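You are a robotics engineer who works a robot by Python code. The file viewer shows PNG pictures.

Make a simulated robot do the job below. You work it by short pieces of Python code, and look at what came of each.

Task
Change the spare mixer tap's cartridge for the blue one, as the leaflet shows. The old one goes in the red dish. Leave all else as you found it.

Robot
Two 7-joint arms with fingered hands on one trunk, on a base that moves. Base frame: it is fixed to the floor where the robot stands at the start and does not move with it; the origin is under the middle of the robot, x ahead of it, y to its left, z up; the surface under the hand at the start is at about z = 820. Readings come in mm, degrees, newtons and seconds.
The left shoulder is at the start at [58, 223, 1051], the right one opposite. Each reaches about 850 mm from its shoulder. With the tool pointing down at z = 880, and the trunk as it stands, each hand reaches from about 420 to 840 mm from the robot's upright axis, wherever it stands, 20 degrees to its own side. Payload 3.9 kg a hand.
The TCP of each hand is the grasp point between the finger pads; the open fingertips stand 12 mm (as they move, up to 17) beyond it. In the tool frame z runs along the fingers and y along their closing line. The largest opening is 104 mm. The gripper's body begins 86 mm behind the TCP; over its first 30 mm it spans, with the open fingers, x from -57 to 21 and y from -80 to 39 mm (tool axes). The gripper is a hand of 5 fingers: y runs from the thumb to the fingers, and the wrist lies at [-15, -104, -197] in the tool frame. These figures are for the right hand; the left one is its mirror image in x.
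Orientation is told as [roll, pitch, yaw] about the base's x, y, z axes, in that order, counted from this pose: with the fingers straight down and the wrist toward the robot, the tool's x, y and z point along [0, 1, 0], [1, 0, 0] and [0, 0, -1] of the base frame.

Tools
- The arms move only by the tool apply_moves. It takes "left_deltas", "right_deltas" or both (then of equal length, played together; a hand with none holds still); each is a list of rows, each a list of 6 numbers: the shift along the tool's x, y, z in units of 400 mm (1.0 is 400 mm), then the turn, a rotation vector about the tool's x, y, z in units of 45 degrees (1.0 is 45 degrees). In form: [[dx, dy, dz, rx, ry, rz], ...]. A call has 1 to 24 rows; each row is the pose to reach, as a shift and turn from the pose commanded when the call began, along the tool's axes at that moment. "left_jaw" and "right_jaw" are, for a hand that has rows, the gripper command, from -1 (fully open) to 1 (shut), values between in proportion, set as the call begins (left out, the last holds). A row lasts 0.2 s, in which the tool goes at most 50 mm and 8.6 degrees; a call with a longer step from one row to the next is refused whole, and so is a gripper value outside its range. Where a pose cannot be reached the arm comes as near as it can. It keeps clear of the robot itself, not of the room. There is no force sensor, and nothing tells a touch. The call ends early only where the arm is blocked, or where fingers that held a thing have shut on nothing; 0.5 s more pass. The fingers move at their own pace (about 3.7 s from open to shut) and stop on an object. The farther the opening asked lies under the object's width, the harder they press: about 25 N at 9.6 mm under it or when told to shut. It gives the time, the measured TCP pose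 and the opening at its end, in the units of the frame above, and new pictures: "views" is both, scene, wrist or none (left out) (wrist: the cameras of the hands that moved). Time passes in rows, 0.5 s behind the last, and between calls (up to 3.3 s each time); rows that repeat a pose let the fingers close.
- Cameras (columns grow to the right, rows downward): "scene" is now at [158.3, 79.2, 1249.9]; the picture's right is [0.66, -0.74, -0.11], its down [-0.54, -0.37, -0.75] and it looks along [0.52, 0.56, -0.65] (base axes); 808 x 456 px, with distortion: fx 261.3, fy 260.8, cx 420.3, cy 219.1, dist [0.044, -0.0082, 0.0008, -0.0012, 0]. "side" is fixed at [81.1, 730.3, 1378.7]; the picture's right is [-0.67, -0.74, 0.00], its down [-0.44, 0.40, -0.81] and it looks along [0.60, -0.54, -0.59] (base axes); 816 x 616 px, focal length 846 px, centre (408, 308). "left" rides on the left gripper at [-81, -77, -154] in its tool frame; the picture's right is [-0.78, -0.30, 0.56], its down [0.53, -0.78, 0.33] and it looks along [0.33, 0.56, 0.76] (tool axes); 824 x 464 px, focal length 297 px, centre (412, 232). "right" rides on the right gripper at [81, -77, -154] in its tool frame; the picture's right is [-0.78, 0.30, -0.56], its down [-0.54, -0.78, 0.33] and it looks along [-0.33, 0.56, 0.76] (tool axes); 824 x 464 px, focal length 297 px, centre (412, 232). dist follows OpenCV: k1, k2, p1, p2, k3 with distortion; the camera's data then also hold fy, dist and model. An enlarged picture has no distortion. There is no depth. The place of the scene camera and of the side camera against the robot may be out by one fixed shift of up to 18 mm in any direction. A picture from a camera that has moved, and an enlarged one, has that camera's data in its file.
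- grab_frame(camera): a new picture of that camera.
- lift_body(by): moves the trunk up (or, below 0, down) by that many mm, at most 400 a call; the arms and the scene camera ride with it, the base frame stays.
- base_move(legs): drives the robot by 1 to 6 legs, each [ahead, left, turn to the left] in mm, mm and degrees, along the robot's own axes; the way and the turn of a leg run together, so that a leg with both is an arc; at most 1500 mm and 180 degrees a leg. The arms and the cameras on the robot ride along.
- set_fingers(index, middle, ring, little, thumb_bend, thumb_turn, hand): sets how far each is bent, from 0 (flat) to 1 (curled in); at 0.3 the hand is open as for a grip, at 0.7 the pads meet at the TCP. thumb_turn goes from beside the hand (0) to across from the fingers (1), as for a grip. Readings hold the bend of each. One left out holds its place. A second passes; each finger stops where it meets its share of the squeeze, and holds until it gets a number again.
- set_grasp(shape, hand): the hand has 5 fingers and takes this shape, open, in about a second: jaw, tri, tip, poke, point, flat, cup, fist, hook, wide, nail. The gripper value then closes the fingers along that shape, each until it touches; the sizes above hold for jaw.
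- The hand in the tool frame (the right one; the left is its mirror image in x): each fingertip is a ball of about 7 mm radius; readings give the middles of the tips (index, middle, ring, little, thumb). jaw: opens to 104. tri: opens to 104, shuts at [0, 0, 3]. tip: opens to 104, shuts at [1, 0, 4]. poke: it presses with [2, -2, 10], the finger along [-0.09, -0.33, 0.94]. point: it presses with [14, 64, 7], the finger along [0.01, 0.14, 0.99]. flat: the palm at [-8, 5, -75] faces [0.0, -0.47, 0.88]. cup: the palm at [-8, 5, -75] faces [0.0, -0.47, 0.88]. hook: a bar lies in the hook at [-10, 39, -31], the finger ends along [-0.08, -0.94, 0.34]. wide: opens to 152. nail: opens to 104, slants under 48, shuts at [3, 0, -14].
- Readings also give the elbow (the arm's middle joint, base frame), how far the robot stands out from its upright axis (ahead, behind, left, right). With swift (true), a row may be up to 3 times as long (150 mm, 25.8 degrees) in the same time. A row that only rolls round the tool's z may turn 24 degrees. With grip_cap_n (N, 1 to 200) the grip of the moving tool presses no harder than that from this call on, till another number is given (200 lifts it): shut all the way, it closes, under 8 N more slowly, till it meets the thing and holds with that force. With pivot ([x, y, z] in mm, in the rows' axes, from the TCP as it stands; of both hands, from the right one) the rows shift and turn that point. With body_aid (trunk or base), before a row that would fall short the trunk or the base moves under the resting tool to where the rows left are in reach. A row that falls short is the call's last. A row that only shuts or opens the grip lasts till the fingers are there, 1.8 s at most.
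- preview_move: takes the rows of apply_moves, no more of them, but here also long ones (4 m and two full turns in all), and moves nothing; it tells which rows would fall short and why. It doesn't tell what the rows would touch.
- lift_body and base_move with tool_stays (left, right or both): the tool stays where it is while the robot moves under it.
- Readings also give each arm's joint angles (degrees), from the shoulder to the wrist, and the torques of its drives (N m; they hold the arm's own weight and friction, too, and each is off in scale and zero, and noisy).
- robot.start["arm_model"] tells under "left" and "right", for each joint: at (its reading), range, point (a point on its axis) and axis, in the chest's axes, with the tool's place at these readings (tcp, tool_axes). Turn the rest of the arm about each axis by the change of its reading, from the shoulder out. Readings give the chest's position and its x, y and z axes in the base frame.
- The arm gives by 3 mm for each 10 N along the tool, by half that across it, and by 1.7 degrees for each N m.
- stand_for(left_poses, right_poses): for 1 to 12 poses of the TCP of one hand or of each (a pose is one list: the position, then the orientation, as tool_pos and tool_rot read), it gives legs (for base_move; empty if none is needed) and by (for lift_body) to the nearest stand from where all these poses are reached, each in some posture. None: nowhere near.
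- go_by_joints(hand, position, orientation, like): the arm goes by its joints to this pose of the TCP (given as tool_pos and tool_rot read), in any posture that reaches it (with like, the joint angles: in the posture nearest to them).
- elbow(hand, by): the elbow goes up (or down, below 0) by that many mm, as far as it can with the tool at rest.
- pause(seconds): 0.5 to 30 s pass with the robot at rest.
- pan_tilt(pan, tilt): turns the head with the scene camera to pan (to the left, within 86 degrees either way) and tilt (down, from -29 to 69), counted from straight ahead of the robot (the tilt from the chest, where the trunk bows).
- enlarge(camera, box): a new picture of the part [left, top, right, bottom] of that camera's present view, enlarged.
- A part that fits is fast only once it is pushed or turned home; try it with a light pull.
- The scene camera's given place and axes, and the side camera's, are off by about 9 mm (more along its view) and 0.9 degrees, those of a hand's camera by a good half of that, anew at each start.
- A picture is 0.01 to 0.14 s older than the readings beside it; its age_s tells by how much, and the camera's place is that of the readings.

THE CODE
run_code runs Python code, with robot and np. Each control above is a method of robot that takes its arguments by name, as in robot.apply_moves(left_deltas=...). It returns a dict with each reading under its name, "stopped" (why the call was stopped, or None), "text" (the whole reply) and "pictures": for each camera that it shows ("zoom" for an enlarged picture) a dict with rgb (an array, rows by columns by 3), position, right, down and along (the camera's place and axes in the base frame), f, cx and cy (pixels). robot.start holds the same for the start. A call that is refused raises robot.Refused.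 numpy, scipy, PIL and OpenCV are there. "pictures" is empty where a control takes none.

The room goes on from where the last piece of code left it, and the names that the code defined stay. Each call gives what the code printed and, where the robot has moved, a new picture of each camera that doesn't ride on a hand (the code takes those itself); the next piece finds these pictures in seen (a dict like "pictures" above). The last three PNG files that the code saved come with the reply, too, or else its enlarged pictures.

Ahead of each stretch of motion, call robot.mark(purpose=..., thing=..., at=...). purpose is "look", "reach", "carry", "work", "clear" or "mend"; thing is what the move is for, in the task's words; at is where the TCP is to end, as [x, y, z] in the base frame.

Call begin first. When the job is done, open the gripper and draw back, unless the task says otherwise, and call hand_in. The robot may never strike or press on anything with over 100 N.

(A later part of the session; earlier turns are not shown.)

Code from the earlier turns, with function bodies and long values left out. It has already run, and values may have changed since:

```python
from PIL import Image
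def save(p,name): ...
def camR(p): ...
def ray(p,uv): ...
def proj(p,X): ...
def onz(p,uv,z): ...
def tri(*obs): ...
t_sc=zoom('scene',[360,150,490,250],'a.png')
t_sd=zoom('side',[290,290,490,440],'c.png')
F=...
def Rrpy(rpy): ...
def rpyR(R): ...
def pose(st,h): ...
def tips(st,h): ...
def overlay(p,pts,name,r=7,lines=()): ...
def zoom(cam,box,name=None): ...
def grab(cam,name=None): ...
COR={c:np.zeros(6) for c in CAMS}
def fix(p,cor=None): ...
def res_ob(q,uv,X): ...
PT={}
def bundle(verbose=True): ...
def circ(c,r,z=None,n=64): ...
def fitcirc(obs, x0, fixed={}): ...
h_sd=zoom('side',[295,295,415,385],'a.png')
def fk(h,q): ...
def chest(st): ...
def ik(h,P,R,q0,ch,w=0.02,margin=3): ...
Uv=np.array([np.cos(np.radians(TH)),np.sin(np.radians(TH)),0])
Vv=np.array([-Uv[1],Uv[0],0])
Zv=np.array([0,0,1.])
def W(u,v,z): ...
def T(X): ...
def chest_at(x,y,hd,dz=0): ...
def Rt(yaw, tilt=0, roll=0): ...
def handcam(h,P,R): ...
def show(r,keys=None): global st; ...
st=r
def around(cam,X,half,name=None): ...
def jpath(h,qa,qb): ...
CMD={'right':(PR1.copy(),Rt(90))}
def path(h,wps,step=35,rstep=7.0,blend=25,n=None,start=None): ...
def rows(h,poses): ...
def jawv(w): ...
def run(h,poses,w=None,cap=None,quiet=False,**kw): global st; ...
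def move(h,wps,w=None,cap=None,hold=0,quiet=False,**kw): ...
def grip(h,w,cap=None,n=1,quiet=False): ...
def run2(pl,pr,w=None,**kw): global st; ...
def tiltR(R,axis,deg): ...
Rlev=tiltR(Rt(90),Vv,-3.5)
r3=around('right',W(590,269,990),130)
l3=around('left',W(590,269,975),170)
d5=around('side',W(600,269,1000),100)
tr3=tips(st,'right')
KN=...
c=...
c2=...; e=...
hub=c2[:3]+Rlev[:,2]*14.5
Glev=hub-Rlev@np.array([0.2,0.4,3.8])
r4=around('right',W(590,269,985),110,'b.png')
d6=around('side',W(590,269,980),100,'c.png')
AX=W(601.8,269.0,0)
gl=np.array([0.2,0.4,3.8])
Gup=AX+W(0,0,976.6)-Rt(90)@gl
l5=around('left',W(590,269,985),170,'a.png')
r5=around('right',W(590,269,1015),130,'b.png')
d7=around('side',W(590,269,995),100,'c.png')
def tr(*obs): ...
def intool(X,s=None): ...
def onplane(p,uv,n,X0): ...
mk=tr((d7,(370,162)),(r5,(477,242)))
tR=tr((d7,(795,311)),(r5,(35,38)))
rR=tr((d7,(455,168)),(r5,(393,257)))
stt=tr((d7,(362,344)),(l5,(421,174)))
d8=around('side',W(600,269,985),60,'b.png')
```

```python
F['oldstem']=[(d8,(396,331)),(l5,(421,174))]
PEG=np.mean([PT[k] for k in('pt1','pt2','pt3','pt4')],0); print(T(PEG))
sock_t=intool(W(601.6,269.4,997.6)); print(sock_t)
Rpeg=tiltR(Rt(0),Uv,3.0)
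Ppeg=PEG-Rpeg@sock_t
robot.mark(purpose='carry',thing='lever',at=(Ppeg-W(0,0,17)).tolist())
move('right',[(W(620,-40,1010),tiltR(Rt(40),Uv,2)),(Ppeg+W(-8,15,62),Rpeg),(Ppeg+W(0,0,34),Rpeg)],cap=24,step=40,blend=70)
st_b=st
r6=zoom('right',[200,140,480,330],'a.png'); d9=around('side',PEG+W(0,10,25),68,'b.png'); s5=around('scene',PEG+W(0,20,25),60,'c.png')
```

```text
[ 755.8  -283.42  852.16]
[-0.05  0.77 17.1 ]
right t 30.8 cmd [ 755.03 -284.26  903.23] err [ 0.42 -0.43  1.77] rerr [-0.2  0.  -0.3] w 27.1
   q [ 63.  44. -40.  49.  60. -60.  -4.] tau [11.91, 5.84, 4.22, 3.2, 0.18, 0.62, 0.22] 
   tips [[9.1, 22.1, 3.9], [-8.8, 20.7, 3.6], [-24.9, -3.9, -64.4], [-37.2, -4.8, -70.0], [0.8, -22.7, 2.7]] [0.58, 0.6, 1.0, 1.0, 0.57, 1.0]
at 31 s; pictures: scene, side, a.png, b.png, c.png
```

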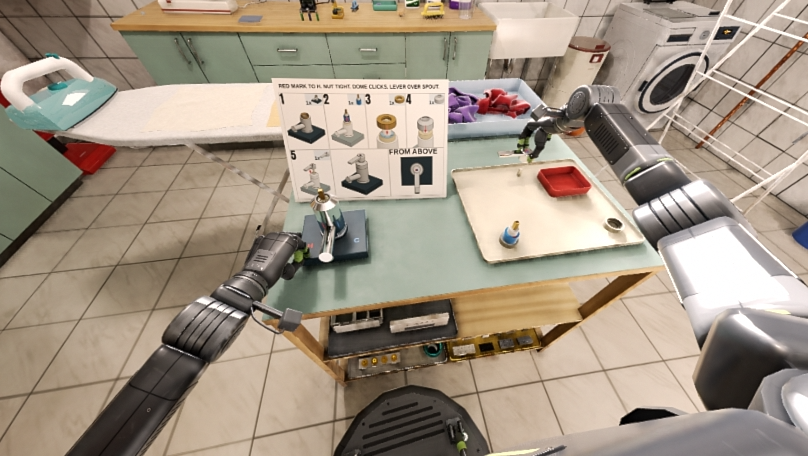

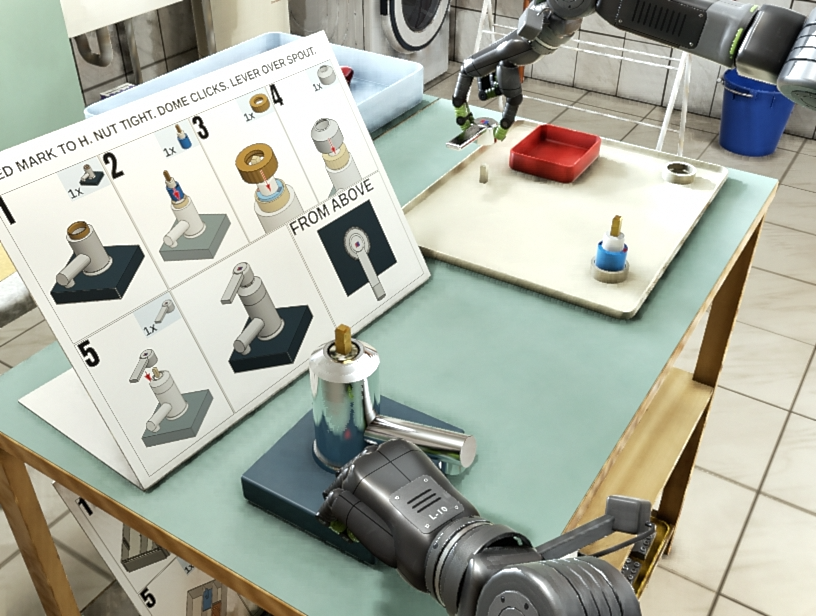

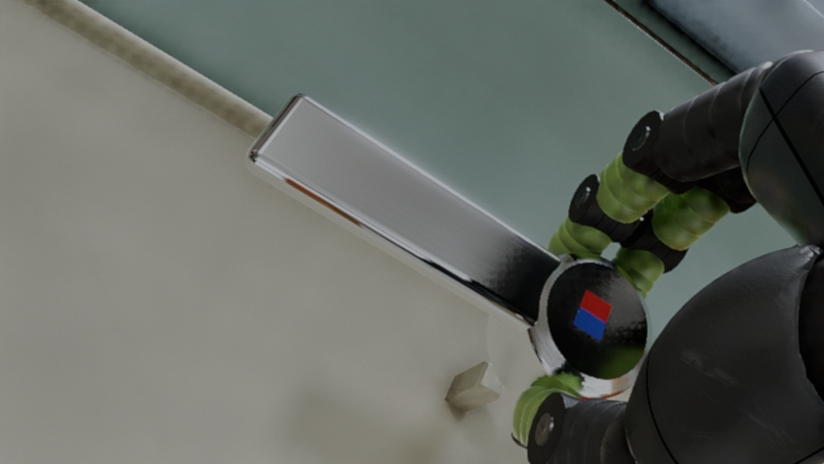

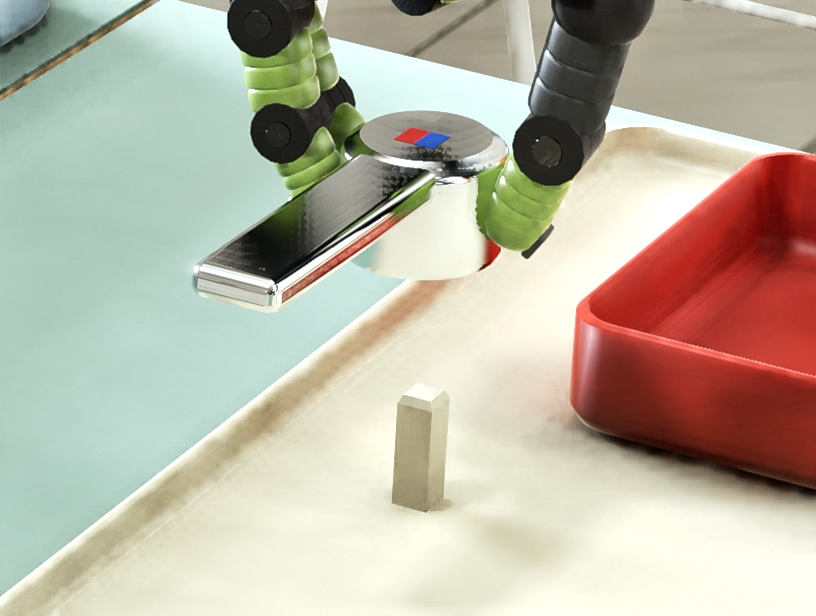

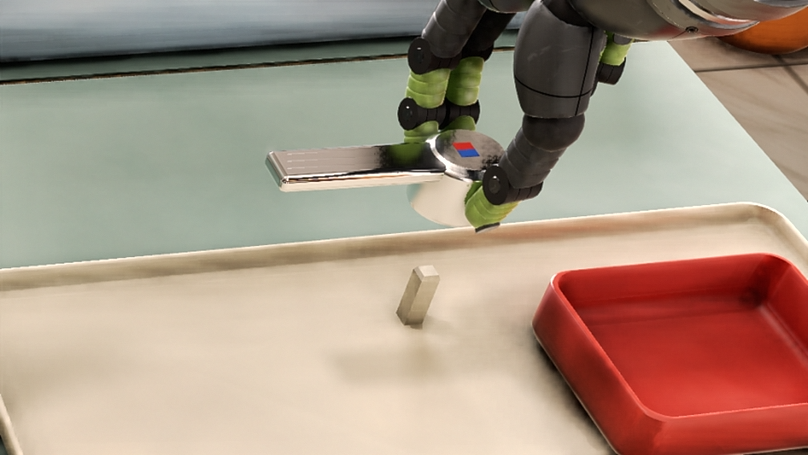

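```python
def tr3v(a,b,c):
    o=[x for x in (a,b,c) if x]
    X=tr(*o)
    if len(o)==3: print('    pairs',[T(tri((fix(o[i][0]),o[i][1]),(fix(o[j][0]),o[j][1]))[0]) for i,j in((0,1),(0,2),(1,2))])
    return X
mk=tr3v((d9,(422,138)),(s5,(466,150)),(r6,(592,315)))
pg=tr3v((d9,(425,391)),(s5,(428,271)),(r6,(492,377)))
tR=tr3v((d9,(273,285)),(s5,(283,180)),(r6,(254,151)))
tL=tr3v((d9,(199,265)),(s5,(271,152)),(r6,(301,95)))
rR=tr3v((d9,(432,172)),(s5,(443,171)),(r6,(531,323)))
print(intool(mk),intool(tR),intool(rR))
# same hand-camera rays as before?
def nrm(p,uv): return np.array([(uv[0]-p['cx'])/p['f'],(uv[1]-p['cy'])/p['f']])*180
print(nrm(r4,(474,256)),nrm(r5,(477,242)),nrm(r6,(592,315)),'|',nrm(r5,(35,38)),nrm(r6,(254,151)))
r7=around('right',PEG+W(0,0,5),45); im=r7['rgb'].astype(float); Image.fromarray(np.clip((im-40)*2.2,0,255).astype('uint8')).save('a.png')
s6=around('scene',PEG+W(0,20,25),34,'b.png')
```

```text
[ 756.64 -278.84  915.8 ] [1.3, 1.0, 2.1]
    pairs [array([ 757.31, -277.98,  916.17]), array([ 756.81, -279.9 ,  915.24]), array([ 754.82, -278.04,  916.98])]
[ 753.8  -281.64  853.1 ] [1.1, 0.8, 1.6]
    pairs [array([ 754.36, -281.03,  853.28]), array([ 753.82, -282.24,  852.97]), array([ 752.95, -281.49,  853.37])]
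[ 749.48 -194.72  914.29] [1.2, 1.4, 1.6]
    pairs [array([ 748.3 , -192.28,  916.1 ]), array([ 749.24, -195.57,  914.61]), array([ 750.13, -194.81,  912.53])]
[ 767.71 -195.7   914.45] [1.1, 1.0, 1.9]
    pairs [array([ 767.72, -194.48,  915.55]), array([ 767.49, -196.27,  914.26]), array([ 767.42, -195.72,  913.89])]
[ 747.01 -265.09  914.31] [1.6, 1.5, 2.0]
    pairs [array([ 746.81, -263.21,  915.26]), array([ 747.02, -265.97,  914.56]), array([ 746.92, -265.51,  913.06])]
[  6.38   1.15 -10.5 ] [90.28 -6.44 -4.88] [19.99 -8.54 -8.34]
[ 2.15 22.97] [ 1.57 22.21] [ 1.04 22.4 ] | [-83.26 -16.95] [-82.82 -18.29]
at 31 s; pictures: a.png, b.png
```

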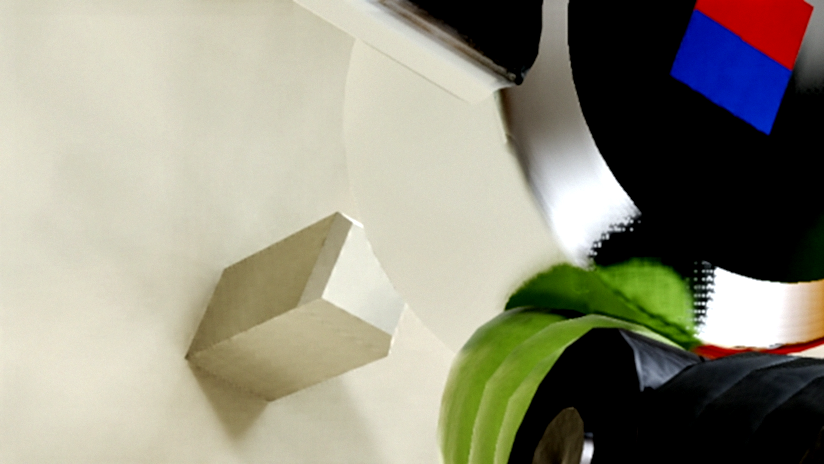

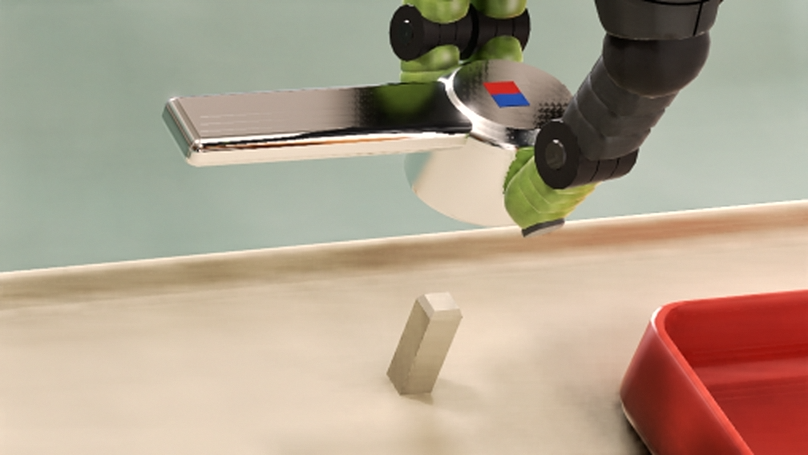

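```python
pg_ss=tr((d9,(425,391)),(s6,(438,301)))
c,e=fitcirc([(d9,[(352,262),(375,273),(420,279),(465,275),(490,264),(501,248)]),(s6,[(405,165),(415,192),(440,212),(475,224),(505,226)])],[803,-56,889,18.2]); print(T(c[:3]),c[3],e, T(c[:3]-pg_ss))
pg_sr=tr((d9,(425,391)),(r7,(364,275)))
c,e=fitcirc([(d9,[(352,262),(375,273),(420,279),(465,275),(490,264),(501,248)]),(r7,[(354,42),(344,110),(352,190),(378,260),(415,318),(455,352)])],[803,-56,889,18.2]); print(T(c[:3]),c[3],e, T(c[:3]-pg_sr))
print([T(onz(fix(r7),uv,851)) for uv in [(337,212),(299,303),(388,354)]],[T(onz(fix(r7),uv,824)) for uv in [(223,269),(186,357),(270,401)]])
print(T(pose(st,'right')[0]+pose(st,'right')[1]@sock_t))
```

```text
[ 753.61 -279.41  854.23] [0.4, 0.4]
[ 756.52 -278.77  890.3 ] 18.146976336643217 [ 0.2  0.2 -0.6 -0.5 -0.6 -0.1 -0.2 -0.1  0.5  0.6  0.6] [ 2.9   0.64 36.07]
[ 753.73 -282.31  852.93] [1.4, 1.4]
[ 756.8  -280.32  890.04] 18.724227642792158 [ 0.6  0.7 -0.2 -0.6 -1.1 -1.1 -1.2 -0.7  0.   0.7  1.4  1.6] [ 3.07  1.99 37.11]
[array([ 756.76, -278.95,  851.  ]), array([ 748.28, -278.97,  851.  ]), array([ 747.96, -287.85,  851.  ])] [array([ 757.33, -279.26,  824.  ]), array([ 748.53, -279.41,  824.  ]), array([ 748.44, -288.35,  824.  ])]
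[ 756.23 -283.91  887.92]
at 31 s; pictures: none, as the robot has not moved
```

```python
def rel(d,yaw=0,h='right'):
    P,R=CMD[h]; return (P+W(*d),tiltR(R,Zv,yaw))
move('right',[rel((-3.0,-0.8,-31),1.5)],step=12)
r6=around('right',PEG+W(0,0,5),60,'a.png'); d9=around('side',PEG+W(0,10,15),50,'b.png'); s6=around('scene',PEG+W(0,20,15),34,'c.png')
```

```text
right t 32.1 cmd [ 752.03 -285.06  872.23] err [ 0.42 -1.65  0.77] rerr [-0.01  0.2   0.1 ] w 27.1
   q [ 61.  43. -39.  45.  62. -57.  -8.] tau [11.97, 6.13, 4.18, 3.51, 0.25, 0.64, 0.23] 
   tips [[9.1, 22.1, 3.9], [-8.8, 20.7, 3.6], [-24.9, -3.9, -64.4], [-37.2, -4.8, -70.0], [0.8, -22.7, 2.7]] [0.58, 0.6, 1.0, 1.0, 0.57, 1.0]
at 32 s; pictures: scene, side, a.png, b.png, c.png
```

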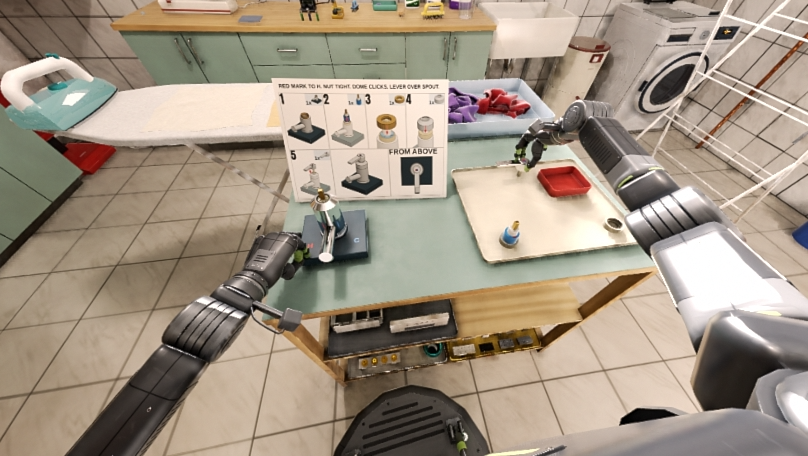

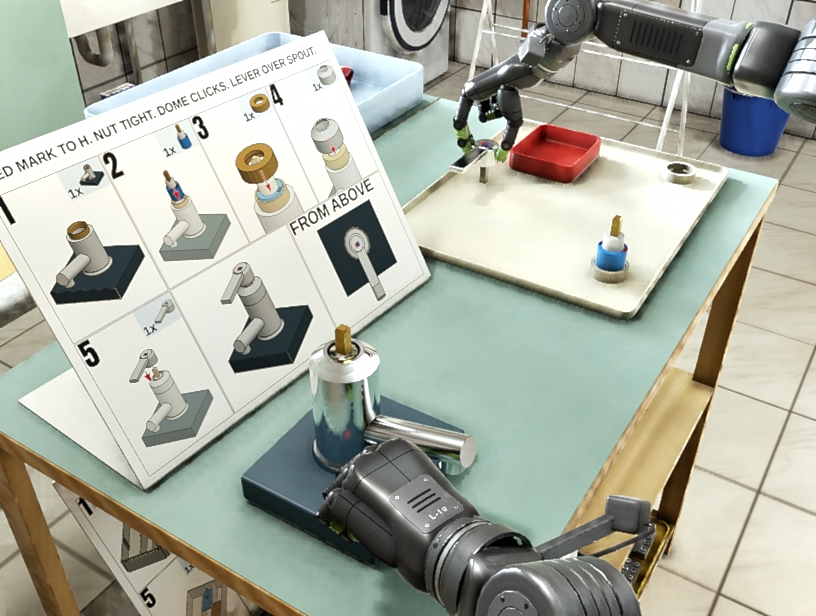

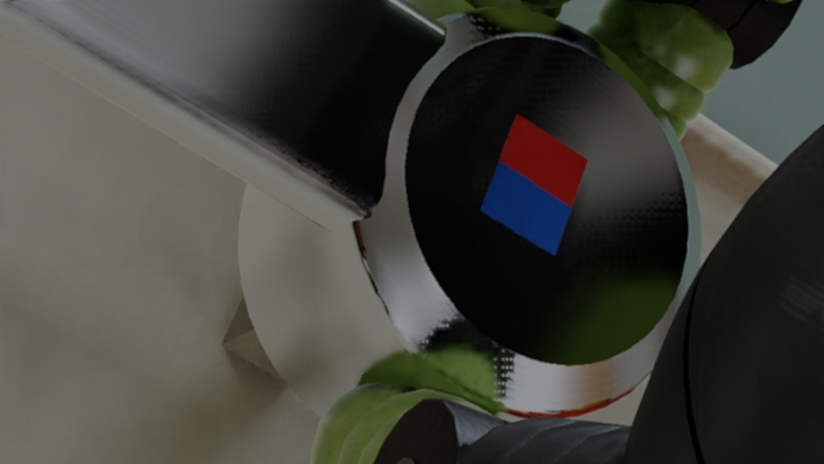

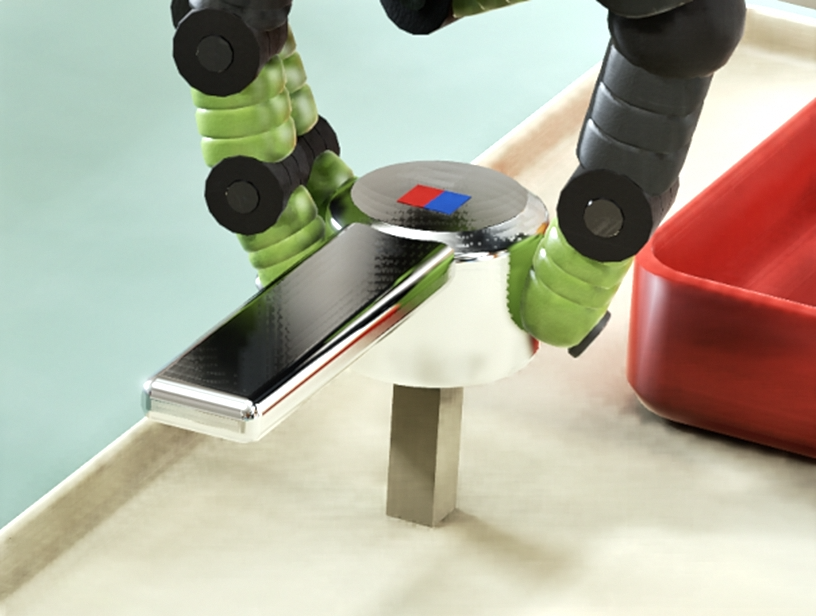

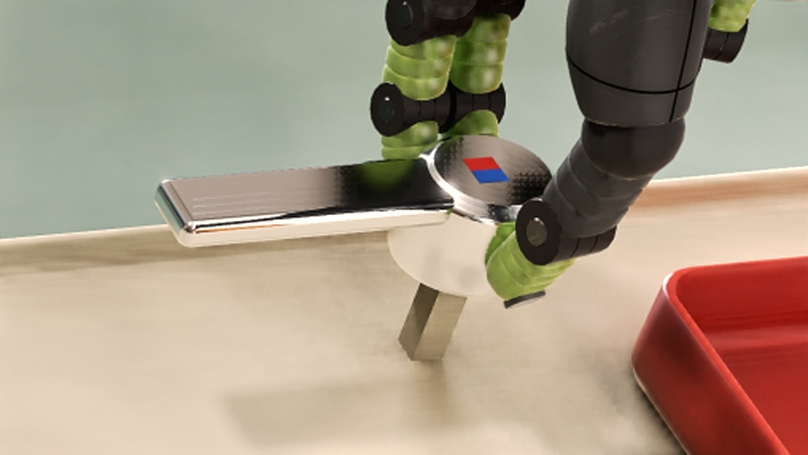

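```python
b=tr((d9,(433,527)),(s6,(411,360)))+W(4.5,-4.5,0)
mk=tr((d9,(434,199)),(s6,(486,170))); off=T(mk-b)-[0,2,0]; print(off)
b2=tr((d9,(433,527)),(r6,(222,344)))+W(4.5,-4.5,0)
mk2=tr((d9,(434,199)),(r6,(535,184))); off2=T(mk2-b2)-[0,2,0]; print(off2)
o=(off+off2)/2
if np.hypot(*o[:2])<2.5:
    P,R=CMD['right']
    run('right',[(P+W(-o[0],-o[1],-d),R) for d in (1.5,4,6.5,9,12)])
    d9=around('side',PEG+W(0,10,15),50,'b.png'); s6=around('scene',PEG+W(0,20,15),34,'c.png')
```

```text
[ 750.33 -276.95  825.17] [0.2, 0.2]
[ 755.14 -279.95  884.17] [0.3, 0.3]
[ 0.31 -0.5  59.  ]
[ 750.16 -279.73  823.62] [1.5, 1.5]
[ 755.17 -282.77  882.61] [1.5, 1.5]
[ 0.51 -0.54 58.99]
right t 33.6 cmd [ 751.62 -284.55  860.23] err [0.65 1.43 0.57] rerr [-0.01  0.2   0.1 ] w 27.2
   q [ 60.  42. -39.  45.  62. -56.  -8.] tau [11.34, 5.8, 3.61, 3.71, 0.74, 0.39, 0.25] 
   tips [[9.1, 22.1, 3.9], [-10.3, 20.9, 4.0], [-24.9, -3.9, -64.4], [-37.2, -4.8, -70.0], [-1.5, -23.6, 3.0]] [0.58, 0.59, 1.0, 1.0, 0.58, 1.0]
at 34 s; pictures: scene, side, b.png, c.png
```

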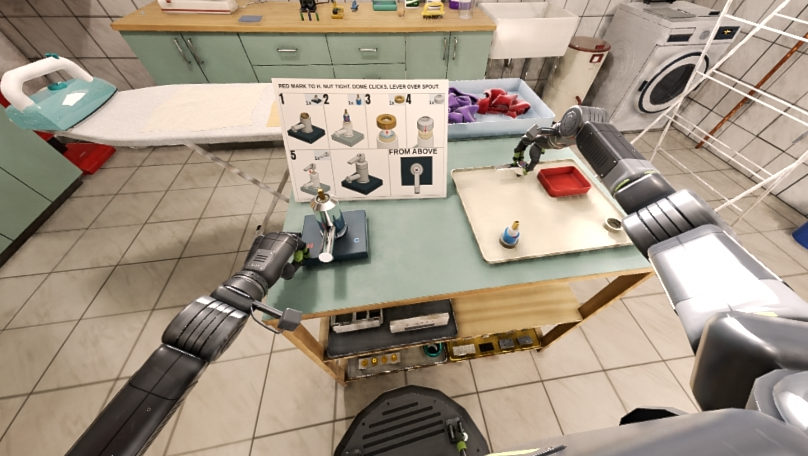

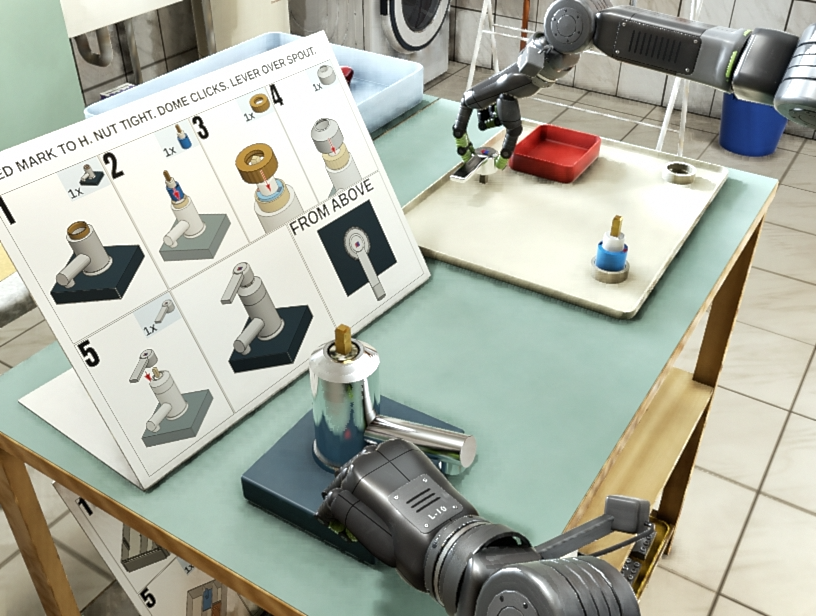

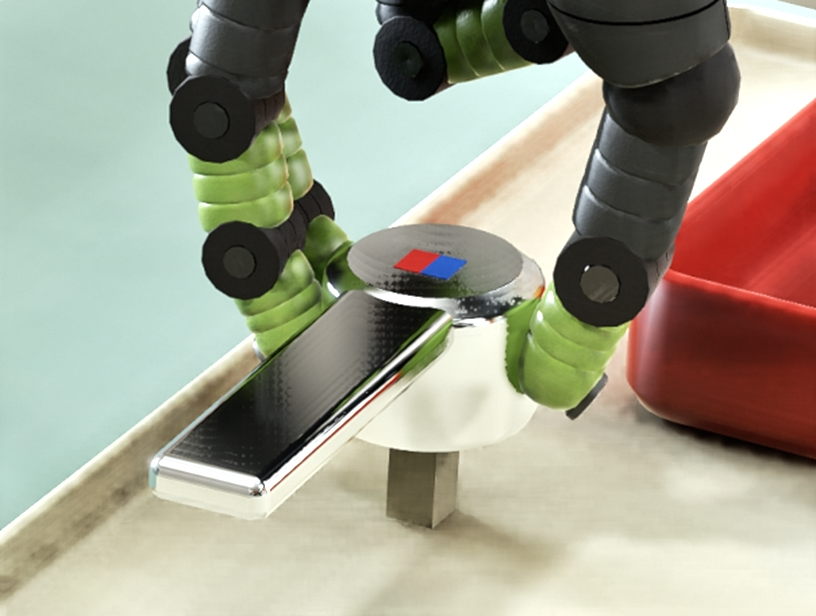

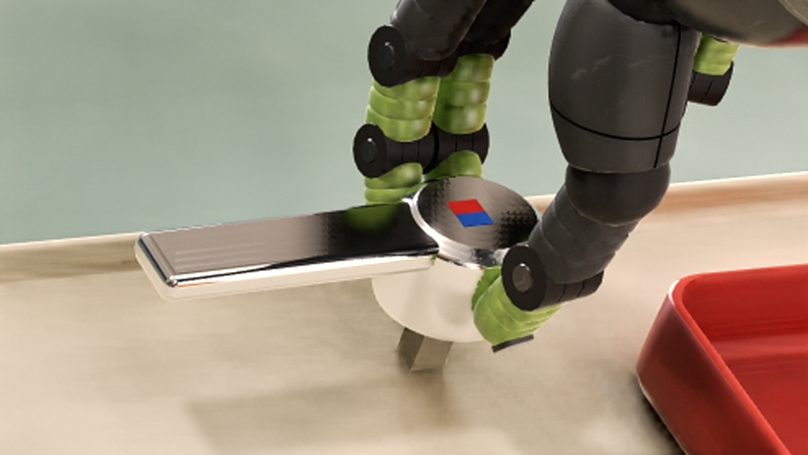

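```python
P,R=CMD['right']
run('right',[(P+W(0,-.5,-4.5),R),(P+W(0,-.8,-8.5),R)])
lev_cmd=CMD['right']; lev_meas=pose(st,'right')
robot.mark(purpose='clear',thing='lever',at=(CMD['right'][0]+W(0,0,50)).tolist())
grip('right',56)
r8=zoom('right',[200,140,480,330],'a.png')
Rd=Rt(50); Gd=AX+W(0,0,938)-Rd@np.array([0.2,0.3,3.8])
robot.mark(purpose='reach',thing='dome',at=Gd.tolist())
move('right',[rel((0,0,70)),(W(620,-40,1020),Rt(25)),(Gd+W(0,-20,85),Rd),(Gd+W(0,0,45),Rd)],w=78,step=40,blend=50)
d10=around('side',PEG+W(0,10,15),50,'b.png'); r9=around('right',AX+W(0,0,955),120,'c.png')
```

```text
right t 34.3 cmd [ 751.62 -285.35  851.73] err [0.72 1.06 0.17] rerr [-0.01  0.3   0.1 ] w 26.8
   q [ 60.  42. -38.  43.  62. -55. -10.] tau [11.86, 5.64, 4.06, 3.55, 0.58, 0.64, 0.23] 
   tips [[9.1, 22.1, 3.9], [-10.3, 20.9, 4.0], [-24.9, -3.9, -64.4], [-37.2, -4.8, -70.0], [1.0, -23.0, 3.1]] [0.58, 0.6, 1.0, 1.0, 0.58, 1.0]
right t 36.0 cmd [ 751.62 -285.35  851.73] err [ 0.27  1.3  -0.03] rerr [-0.01  0.2   0.1 ] w 55.6
   q [ 59.  42. -38.  44.  62. -55. -10.] tau [11.8, 6.62, 3.78, 3.01, 0.26, 0.56, 0.19] 
   tips [[9.1, 35.0, 3.3], [-9.2, 34.2, 4.5], [-25.2, -6.7, -55.2], [-36.0, -7.5, -63.2], [0.6, -35.7, 3.0]] [0.48, 0.49, 0.95, 0.97, 0.48, 1.0]
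right t 41.1 cmd [601.76 268.64 986.8 ] err [ 0.88 -0.43  1.9 ] rerr [ 0.06  0.08 -0.2 ] w 78.4
   q [ 71.   8. -59.  85.  54. -78.  18.] tau [12.13, -2.68, 5.58, 2.16, -0.24, 0.53, 0.18] 
   tips [[8.9, 46.2, 3.5], [-9.5, 45.9, 3.9], [-24.7, -6.8, -55.1], [-37.1, -7.6, -62.5], [-0.1, -46.7, 3.0]] [0.4, 0.4, 0.95, 0.96, 0.4, 0.99]
at 41 s; pictures: scene, side, a.png, b.png, c.png
```

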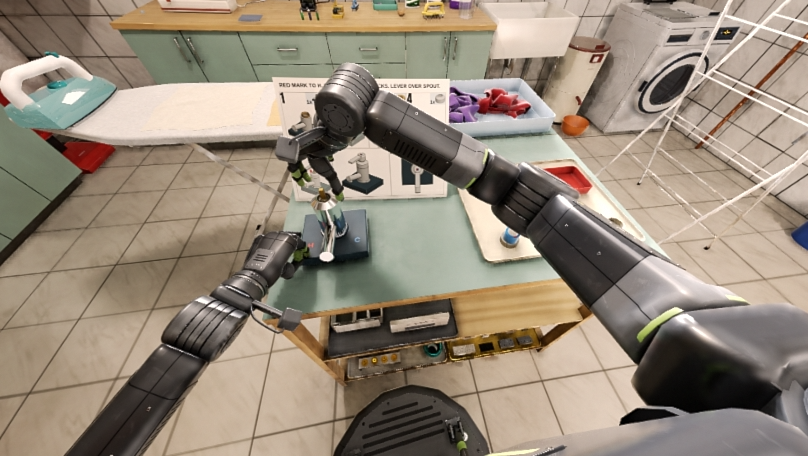

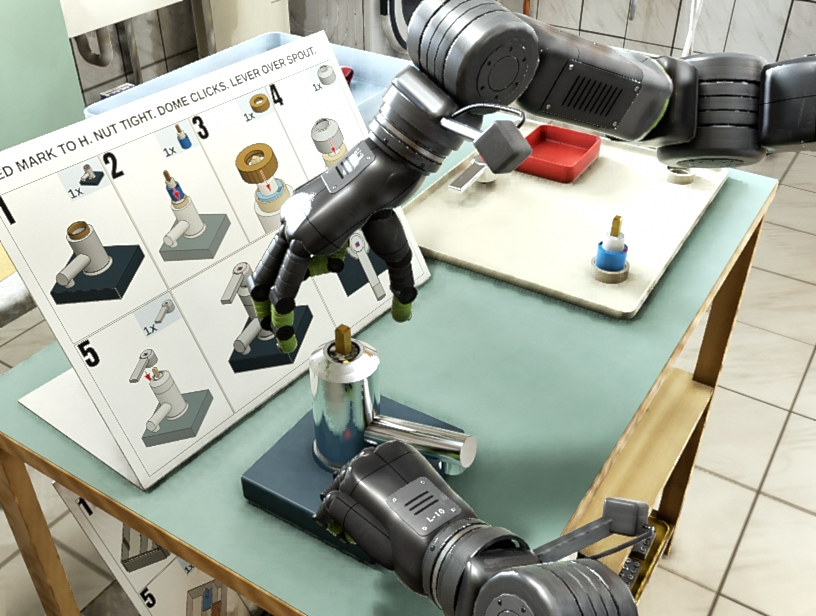

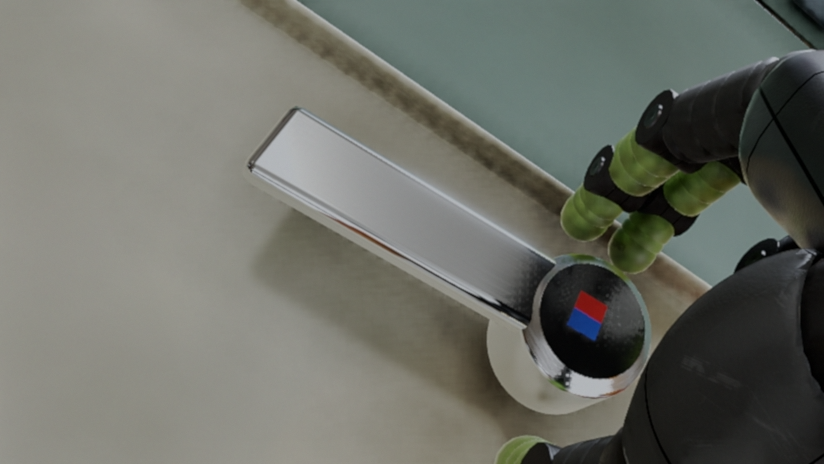

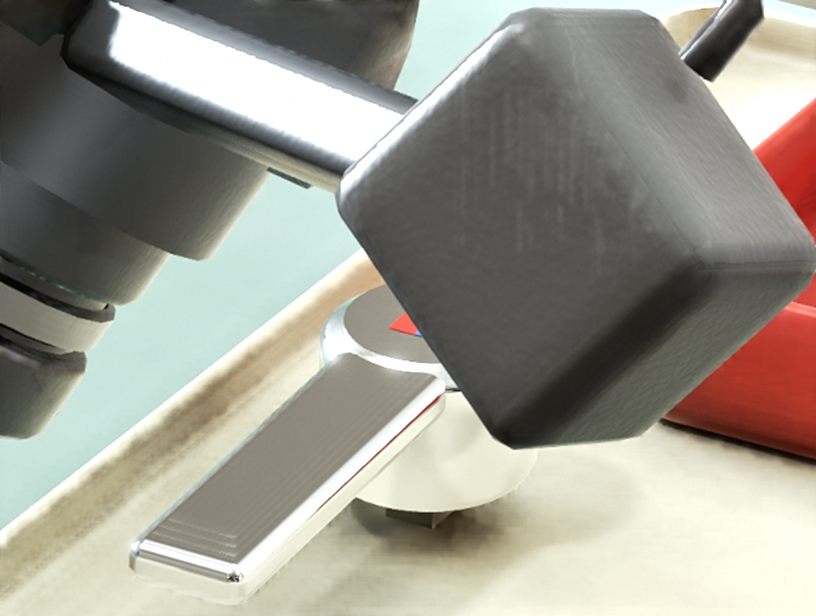

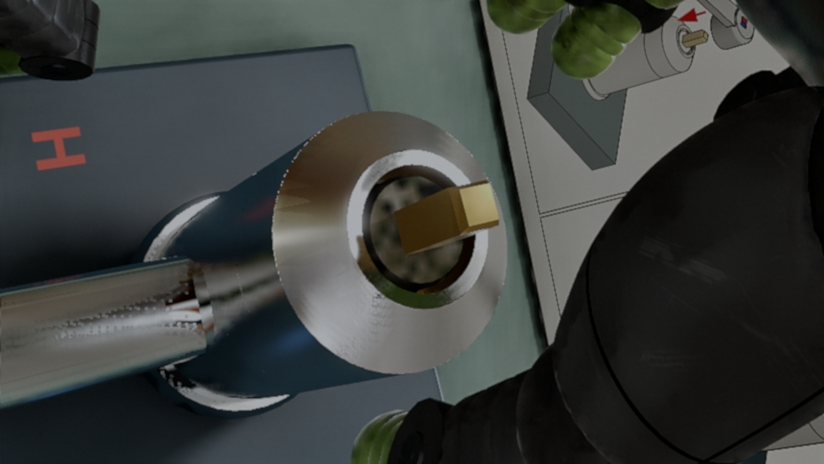

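```python
print(T(onz(fix(r9),(480,205),981.5)),T(onz(fix(r9),(58,149),849.4)))
F['oldstem'].append((r9,(480,205))); F['H'].append((r9,(58,149)))
move('right',[(Gd+W(-.4,.2,0),Rd)],step=16,w=70)
grip('right',0,cap=24)
LB=[270,20,570,189]
l7=zoom('left',LB,'a.png'); dome_meas=pose(st,'right')
robot.mark(purpose='work',thing='dome',at=(Gd+W(0,0,65)).tolist())
run('right',[rel((0,0,d)) for d in (2,5,8,11,14)])
l8=zoom('left',LB,'b.png'); d11=around('side',AX+W(0,0,950),80,'c.png')
```

```text
[601.82 269.08 981.5 ] [562.86 321.44 849.4 ]
right t 42.4 cmd [601.36 268.84 941.8 ] err [1.14 0.66 0.5 ] rerr [ 0.   0.  -0.2] w 69.5
   q [ 67.   9. -61.  84.  50. -74.  17.] tau [11.85, -3.29, 5.48, 2.49, -0.28, 0.58, 0.22] 
   tips [[9.3, 42.6, 3.1], [-9.4, 41.7, 3.1], [-24.7, -6.8, -55.1], [-36.4, -8.1, -61.4], [0.0, -42.8, 3.2]] [0.43, 0.43, 0.95, 0.96, 0.44, 0.99]
right t 44.1 cmd [601.36 268.84 941.8 ] err [1.65 0.61 0.6 ] rerr [-0.01  0.14 -0.3 ] w 44.8
   q [ 67.   9. -61.  84.  50. -74.  17.] tau [12.03, -3.77, 5.23, 2.55, 0.11, 0.46, 0.2] 
   tips [[8.1, 30.9, 3.5], [-8.6, 31.1, 4.5], [-24.9, -7.0, -61.1], [-36.0, -6.7, -65.0], [0.4, -31.9, 3.0]] [0.51, 0.52, 0.99, 1.0, 0.55, 1.0]
right t 45.5 cmd [601.36 268.84 955.8 ] err [-0.07  0.09  0.5 ] rerr [ 0.06  0.08 -0.2 ] w 43.3
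   q [ 68.   9. -61.  85.  51. -75.  17.] tau [12.02, -2.59, 5.64, 2.44, -0.03, 0.62, 0.19] 
   tips [[9.2, 32.6, 4.4], [-9.0, 30.4, 4.3], [-24.4, -5.1, -65.1], [-37.3, -6.3, -71.0], [0.4, -31.9, 3.0]] [0.51, 0.52, 1.0, 1.0, 0.55, 1.0]
at 46 s; pictures: scene, side, a.png, b.png, c.png
```

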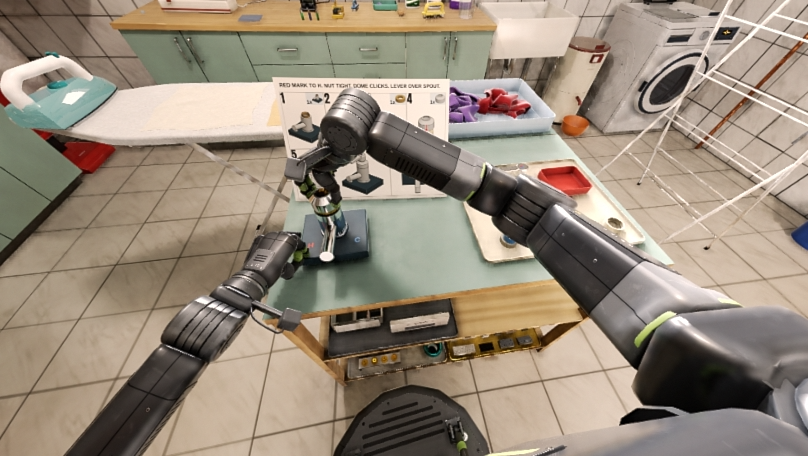

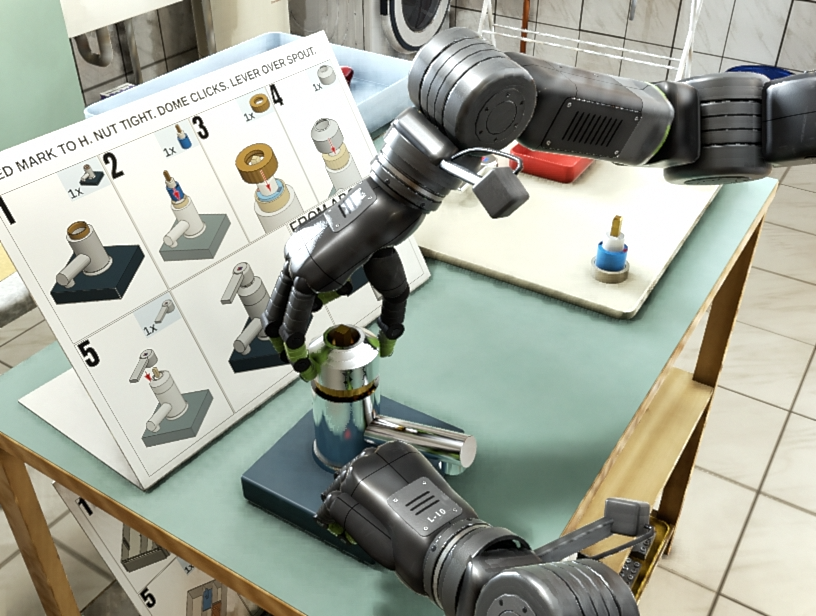

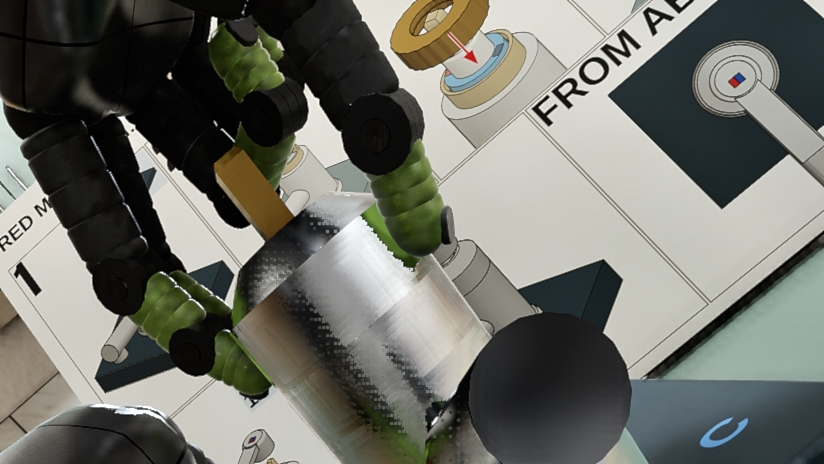

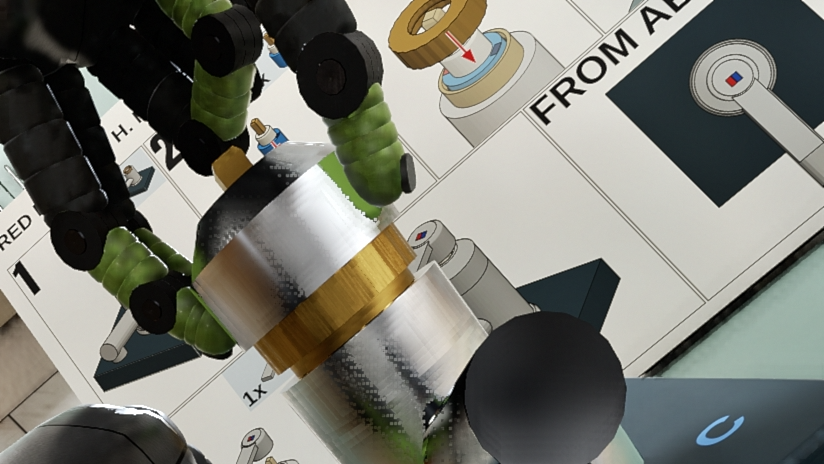

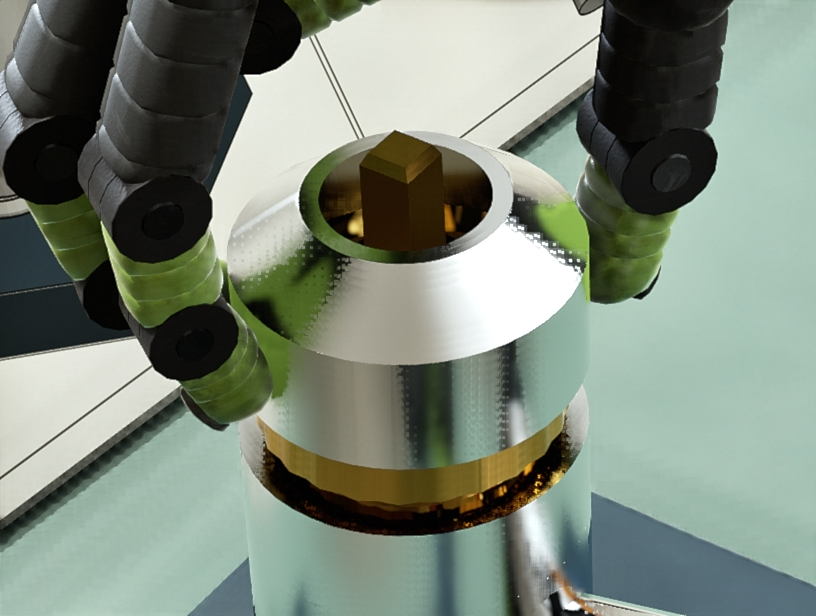

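```python
Pdome=W(570,10,835.0)
robot.mark(purpose='carry',thing='dome',at=Pdome.tolist())
ps=[rel((0,0,d)) for d in (6,16,30,46)]
ps+=path('right',[rel((0,0,68)),(W(585,140,1005),Rd),(Pdome+W(0,0,60),Rd),(Pdome+W(0,0,8),Rd)],start=ps[-1],step=35,blend=40)+[(Pdome+W(0,0,3),Rd),(Pdome,Rd)]
run('right',ps)
d12=around('side',AX+W(0,0,950),68,'a.png'); l9=zoom('left',LB,'b.png'); d13=around('side',Pdome,68,'c.png')
```

```text
right t 50.3 cmd [570.  10. 835.] err [ 0.09  0.26 -0.3 ] rerr [ 0.06  0.08 -0.2 ] w 43.8
   q [ 43.  47. -51. 103.  63. -59.  -4.] tau [9.04, 5.28, 6.03, 2.7, 0.01, 0.54, 0.23] 
   tips [[9.2, 30.8, 3.8], [-9.0, 30.4, 4.3], [-24.3, -4.0, -65.7], [-37.3, -6.3, -71.0], [0.4, -31.9, 3.0]] [0.51, 0.52, 1.0, 1.0, 0.55, 1.0]
at 50 s; pictures: scene, side, a.png, b.png, c.png
```

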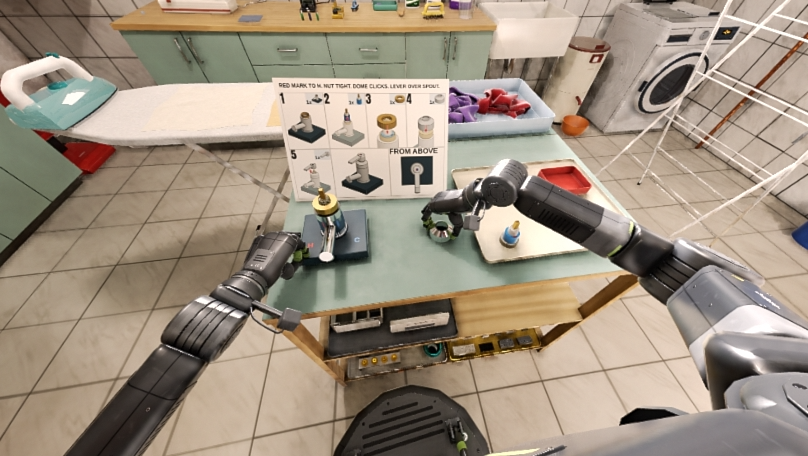

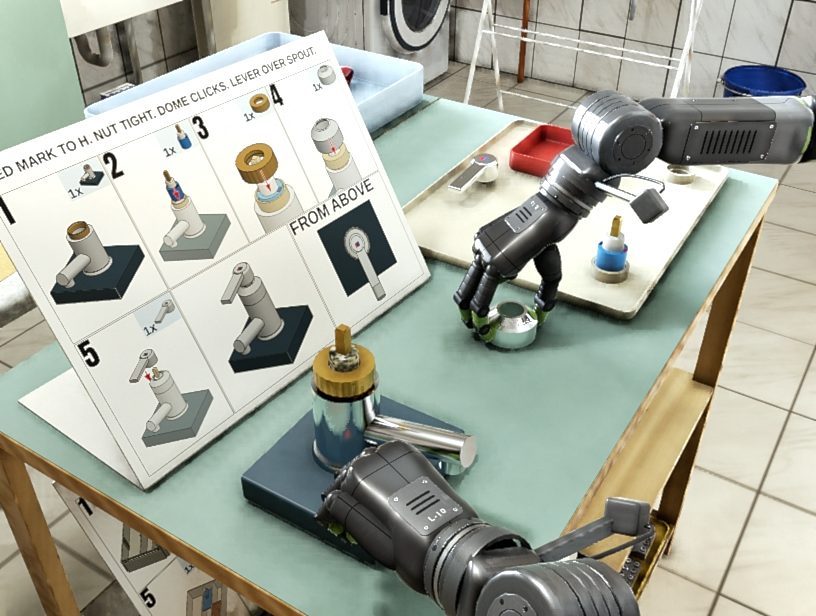

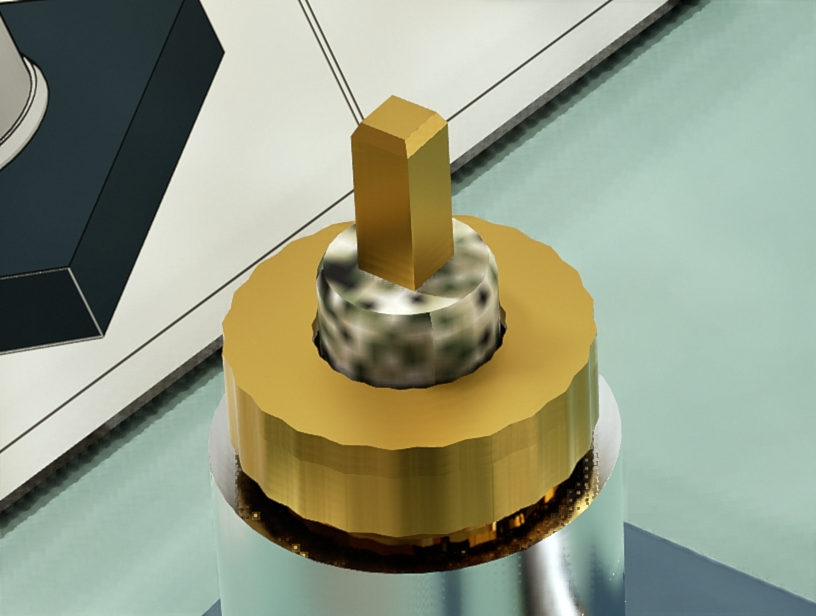

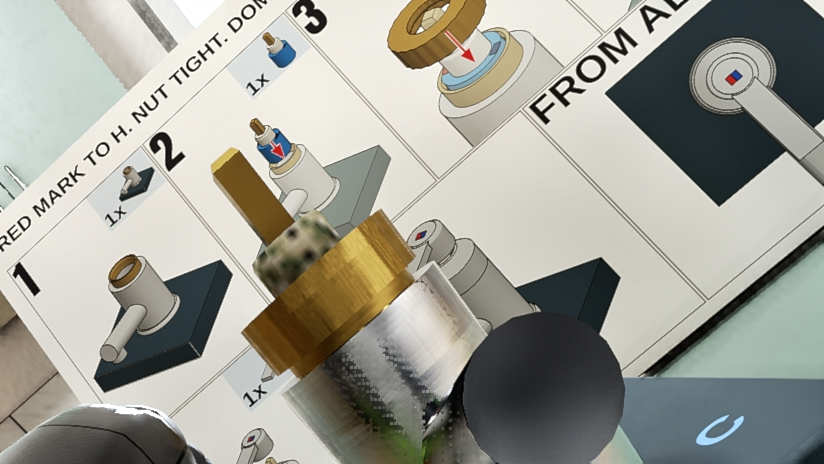

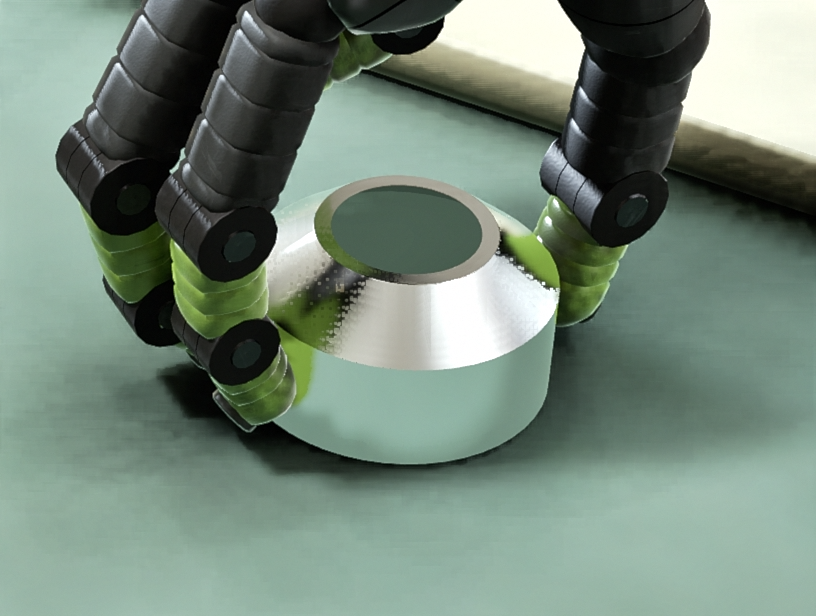

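```python
fx={0:AX[0],1:AX[1]}
print('nut top',fitcirc([(d12,[(222,325),(234,385),(286,425),(362,447),(446,446),(521,425),(577,383),(598,328),(576,272),(520,229),(270,255)])],[496,428,946,24],fx))
print('nut bot',fitcirc([(d12,[(243,475),(295,515),(365,535),(445,535),(520,513),(575,472)])],[496,428,932,24],{**fx,3:24.3}))
print('body top',fitcirc([(d12,[(209,440),(240,510),(320,560),(415,573),(520,553),(595,500),(622,435)])],[496,428,927,27],fx))
print('neck top',fitcirc([(d12,[(319,265),(345,300),(405,316),(470,300),(497,262)])],[496,428,958,11],fx))
rd0=zoom('right',[310,190,510,340])
robot.mark(purpose='clear',thing='dome',at=(Pdome+W(0,0,60)).tolist())
grip('right',72); dome_set=pose(st,'right')
rd1=zoom('right',[310,190,510,340]); d14=around('side',Pdome,68,'c.png')
Image.fromarray(np.vstack([rd0['rgb'],rd1['rgb']]).astype('uint8')).save('a.png')
gn=np.array([0.2,0.3,3.8]); Zn=940.0
def nutpose(yaw,z): R=Rt(yaw); return (AX+W(0,0,z)-R@gn,R)
ps=path('right',[rel((0,0,70)),(W(590,150,1010),Rt(20)),nutpose(5,1010),nutpose(5,Zn)],step=60,rstep=20)+[nutpose(y,Zn) for y in range(20,141,15)]
print(robot.preview_move(right_deltas=rows('right',ps))['text'])
```

```text
nut top (array([499.87, 429.72, 946.56,  25.18]), array([ 0.1,  0.4, -0.1, -0.2, -0.2,  0.2,  0.2, -0.2, -0.5,  0. ,  0.2]))
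nut bot (array([499.87, 429.72, 930.49,  24.3 ]), array([ 0.9,  0.2, -0.2, -0.3, -0.1,  0.1]))
body top (array([499.87, 429.72, 927.78,  27.91]), array([ 0.2, -0.5, -0.2,  0. ,  0.4,  0.1, -0.1]))
neck top (array([499.87, 429.72, 958.03,  11.74]), array([-0.1, -0.4, -0. ,  0.4,  0.2]))
right t 52.0 cmd [570.  10. 835.] err [-0.74 -0.43  0.8 ] rerr [ 0.06  0.08 -0.2 ] w 72.5
   q [ 43.  48. -51. 103.  62. -59.  -4.] tau [8.55, 4.83, 5.85, 2.57, 0.12, 0.58, 0.18] 
   tips [[9.6, 42.9, 4.0], [-9.1, 42.7, 3.5], [-25.4, -6.8, -57.1], [-37.7, -8.1, -62.8], [0.0, -43.9, 2.1]] [0.42, 0.42, 0.95, 0.97, 0.42, 0.99]
right hand would fall short: row 18 (row 18: the arm is stretched; short by 1.0 mm and 5.0 degrees; the last pose is in reach with the trunk moved by -50.0 mm; with body_aid the robot looks for a place from which the rows are in reach)
right fingertips at the last pose, as now bent (base frame): [[457.0, 439.0, 940.0], [464.0, 455.0, 940.0], [517.0, 450.0, 1000.0], [522.0, 461.0, 1007.0], [541.0, 412.0, 941.0]]
at 52 s; pictures: scene, side, c.png, a.png
```

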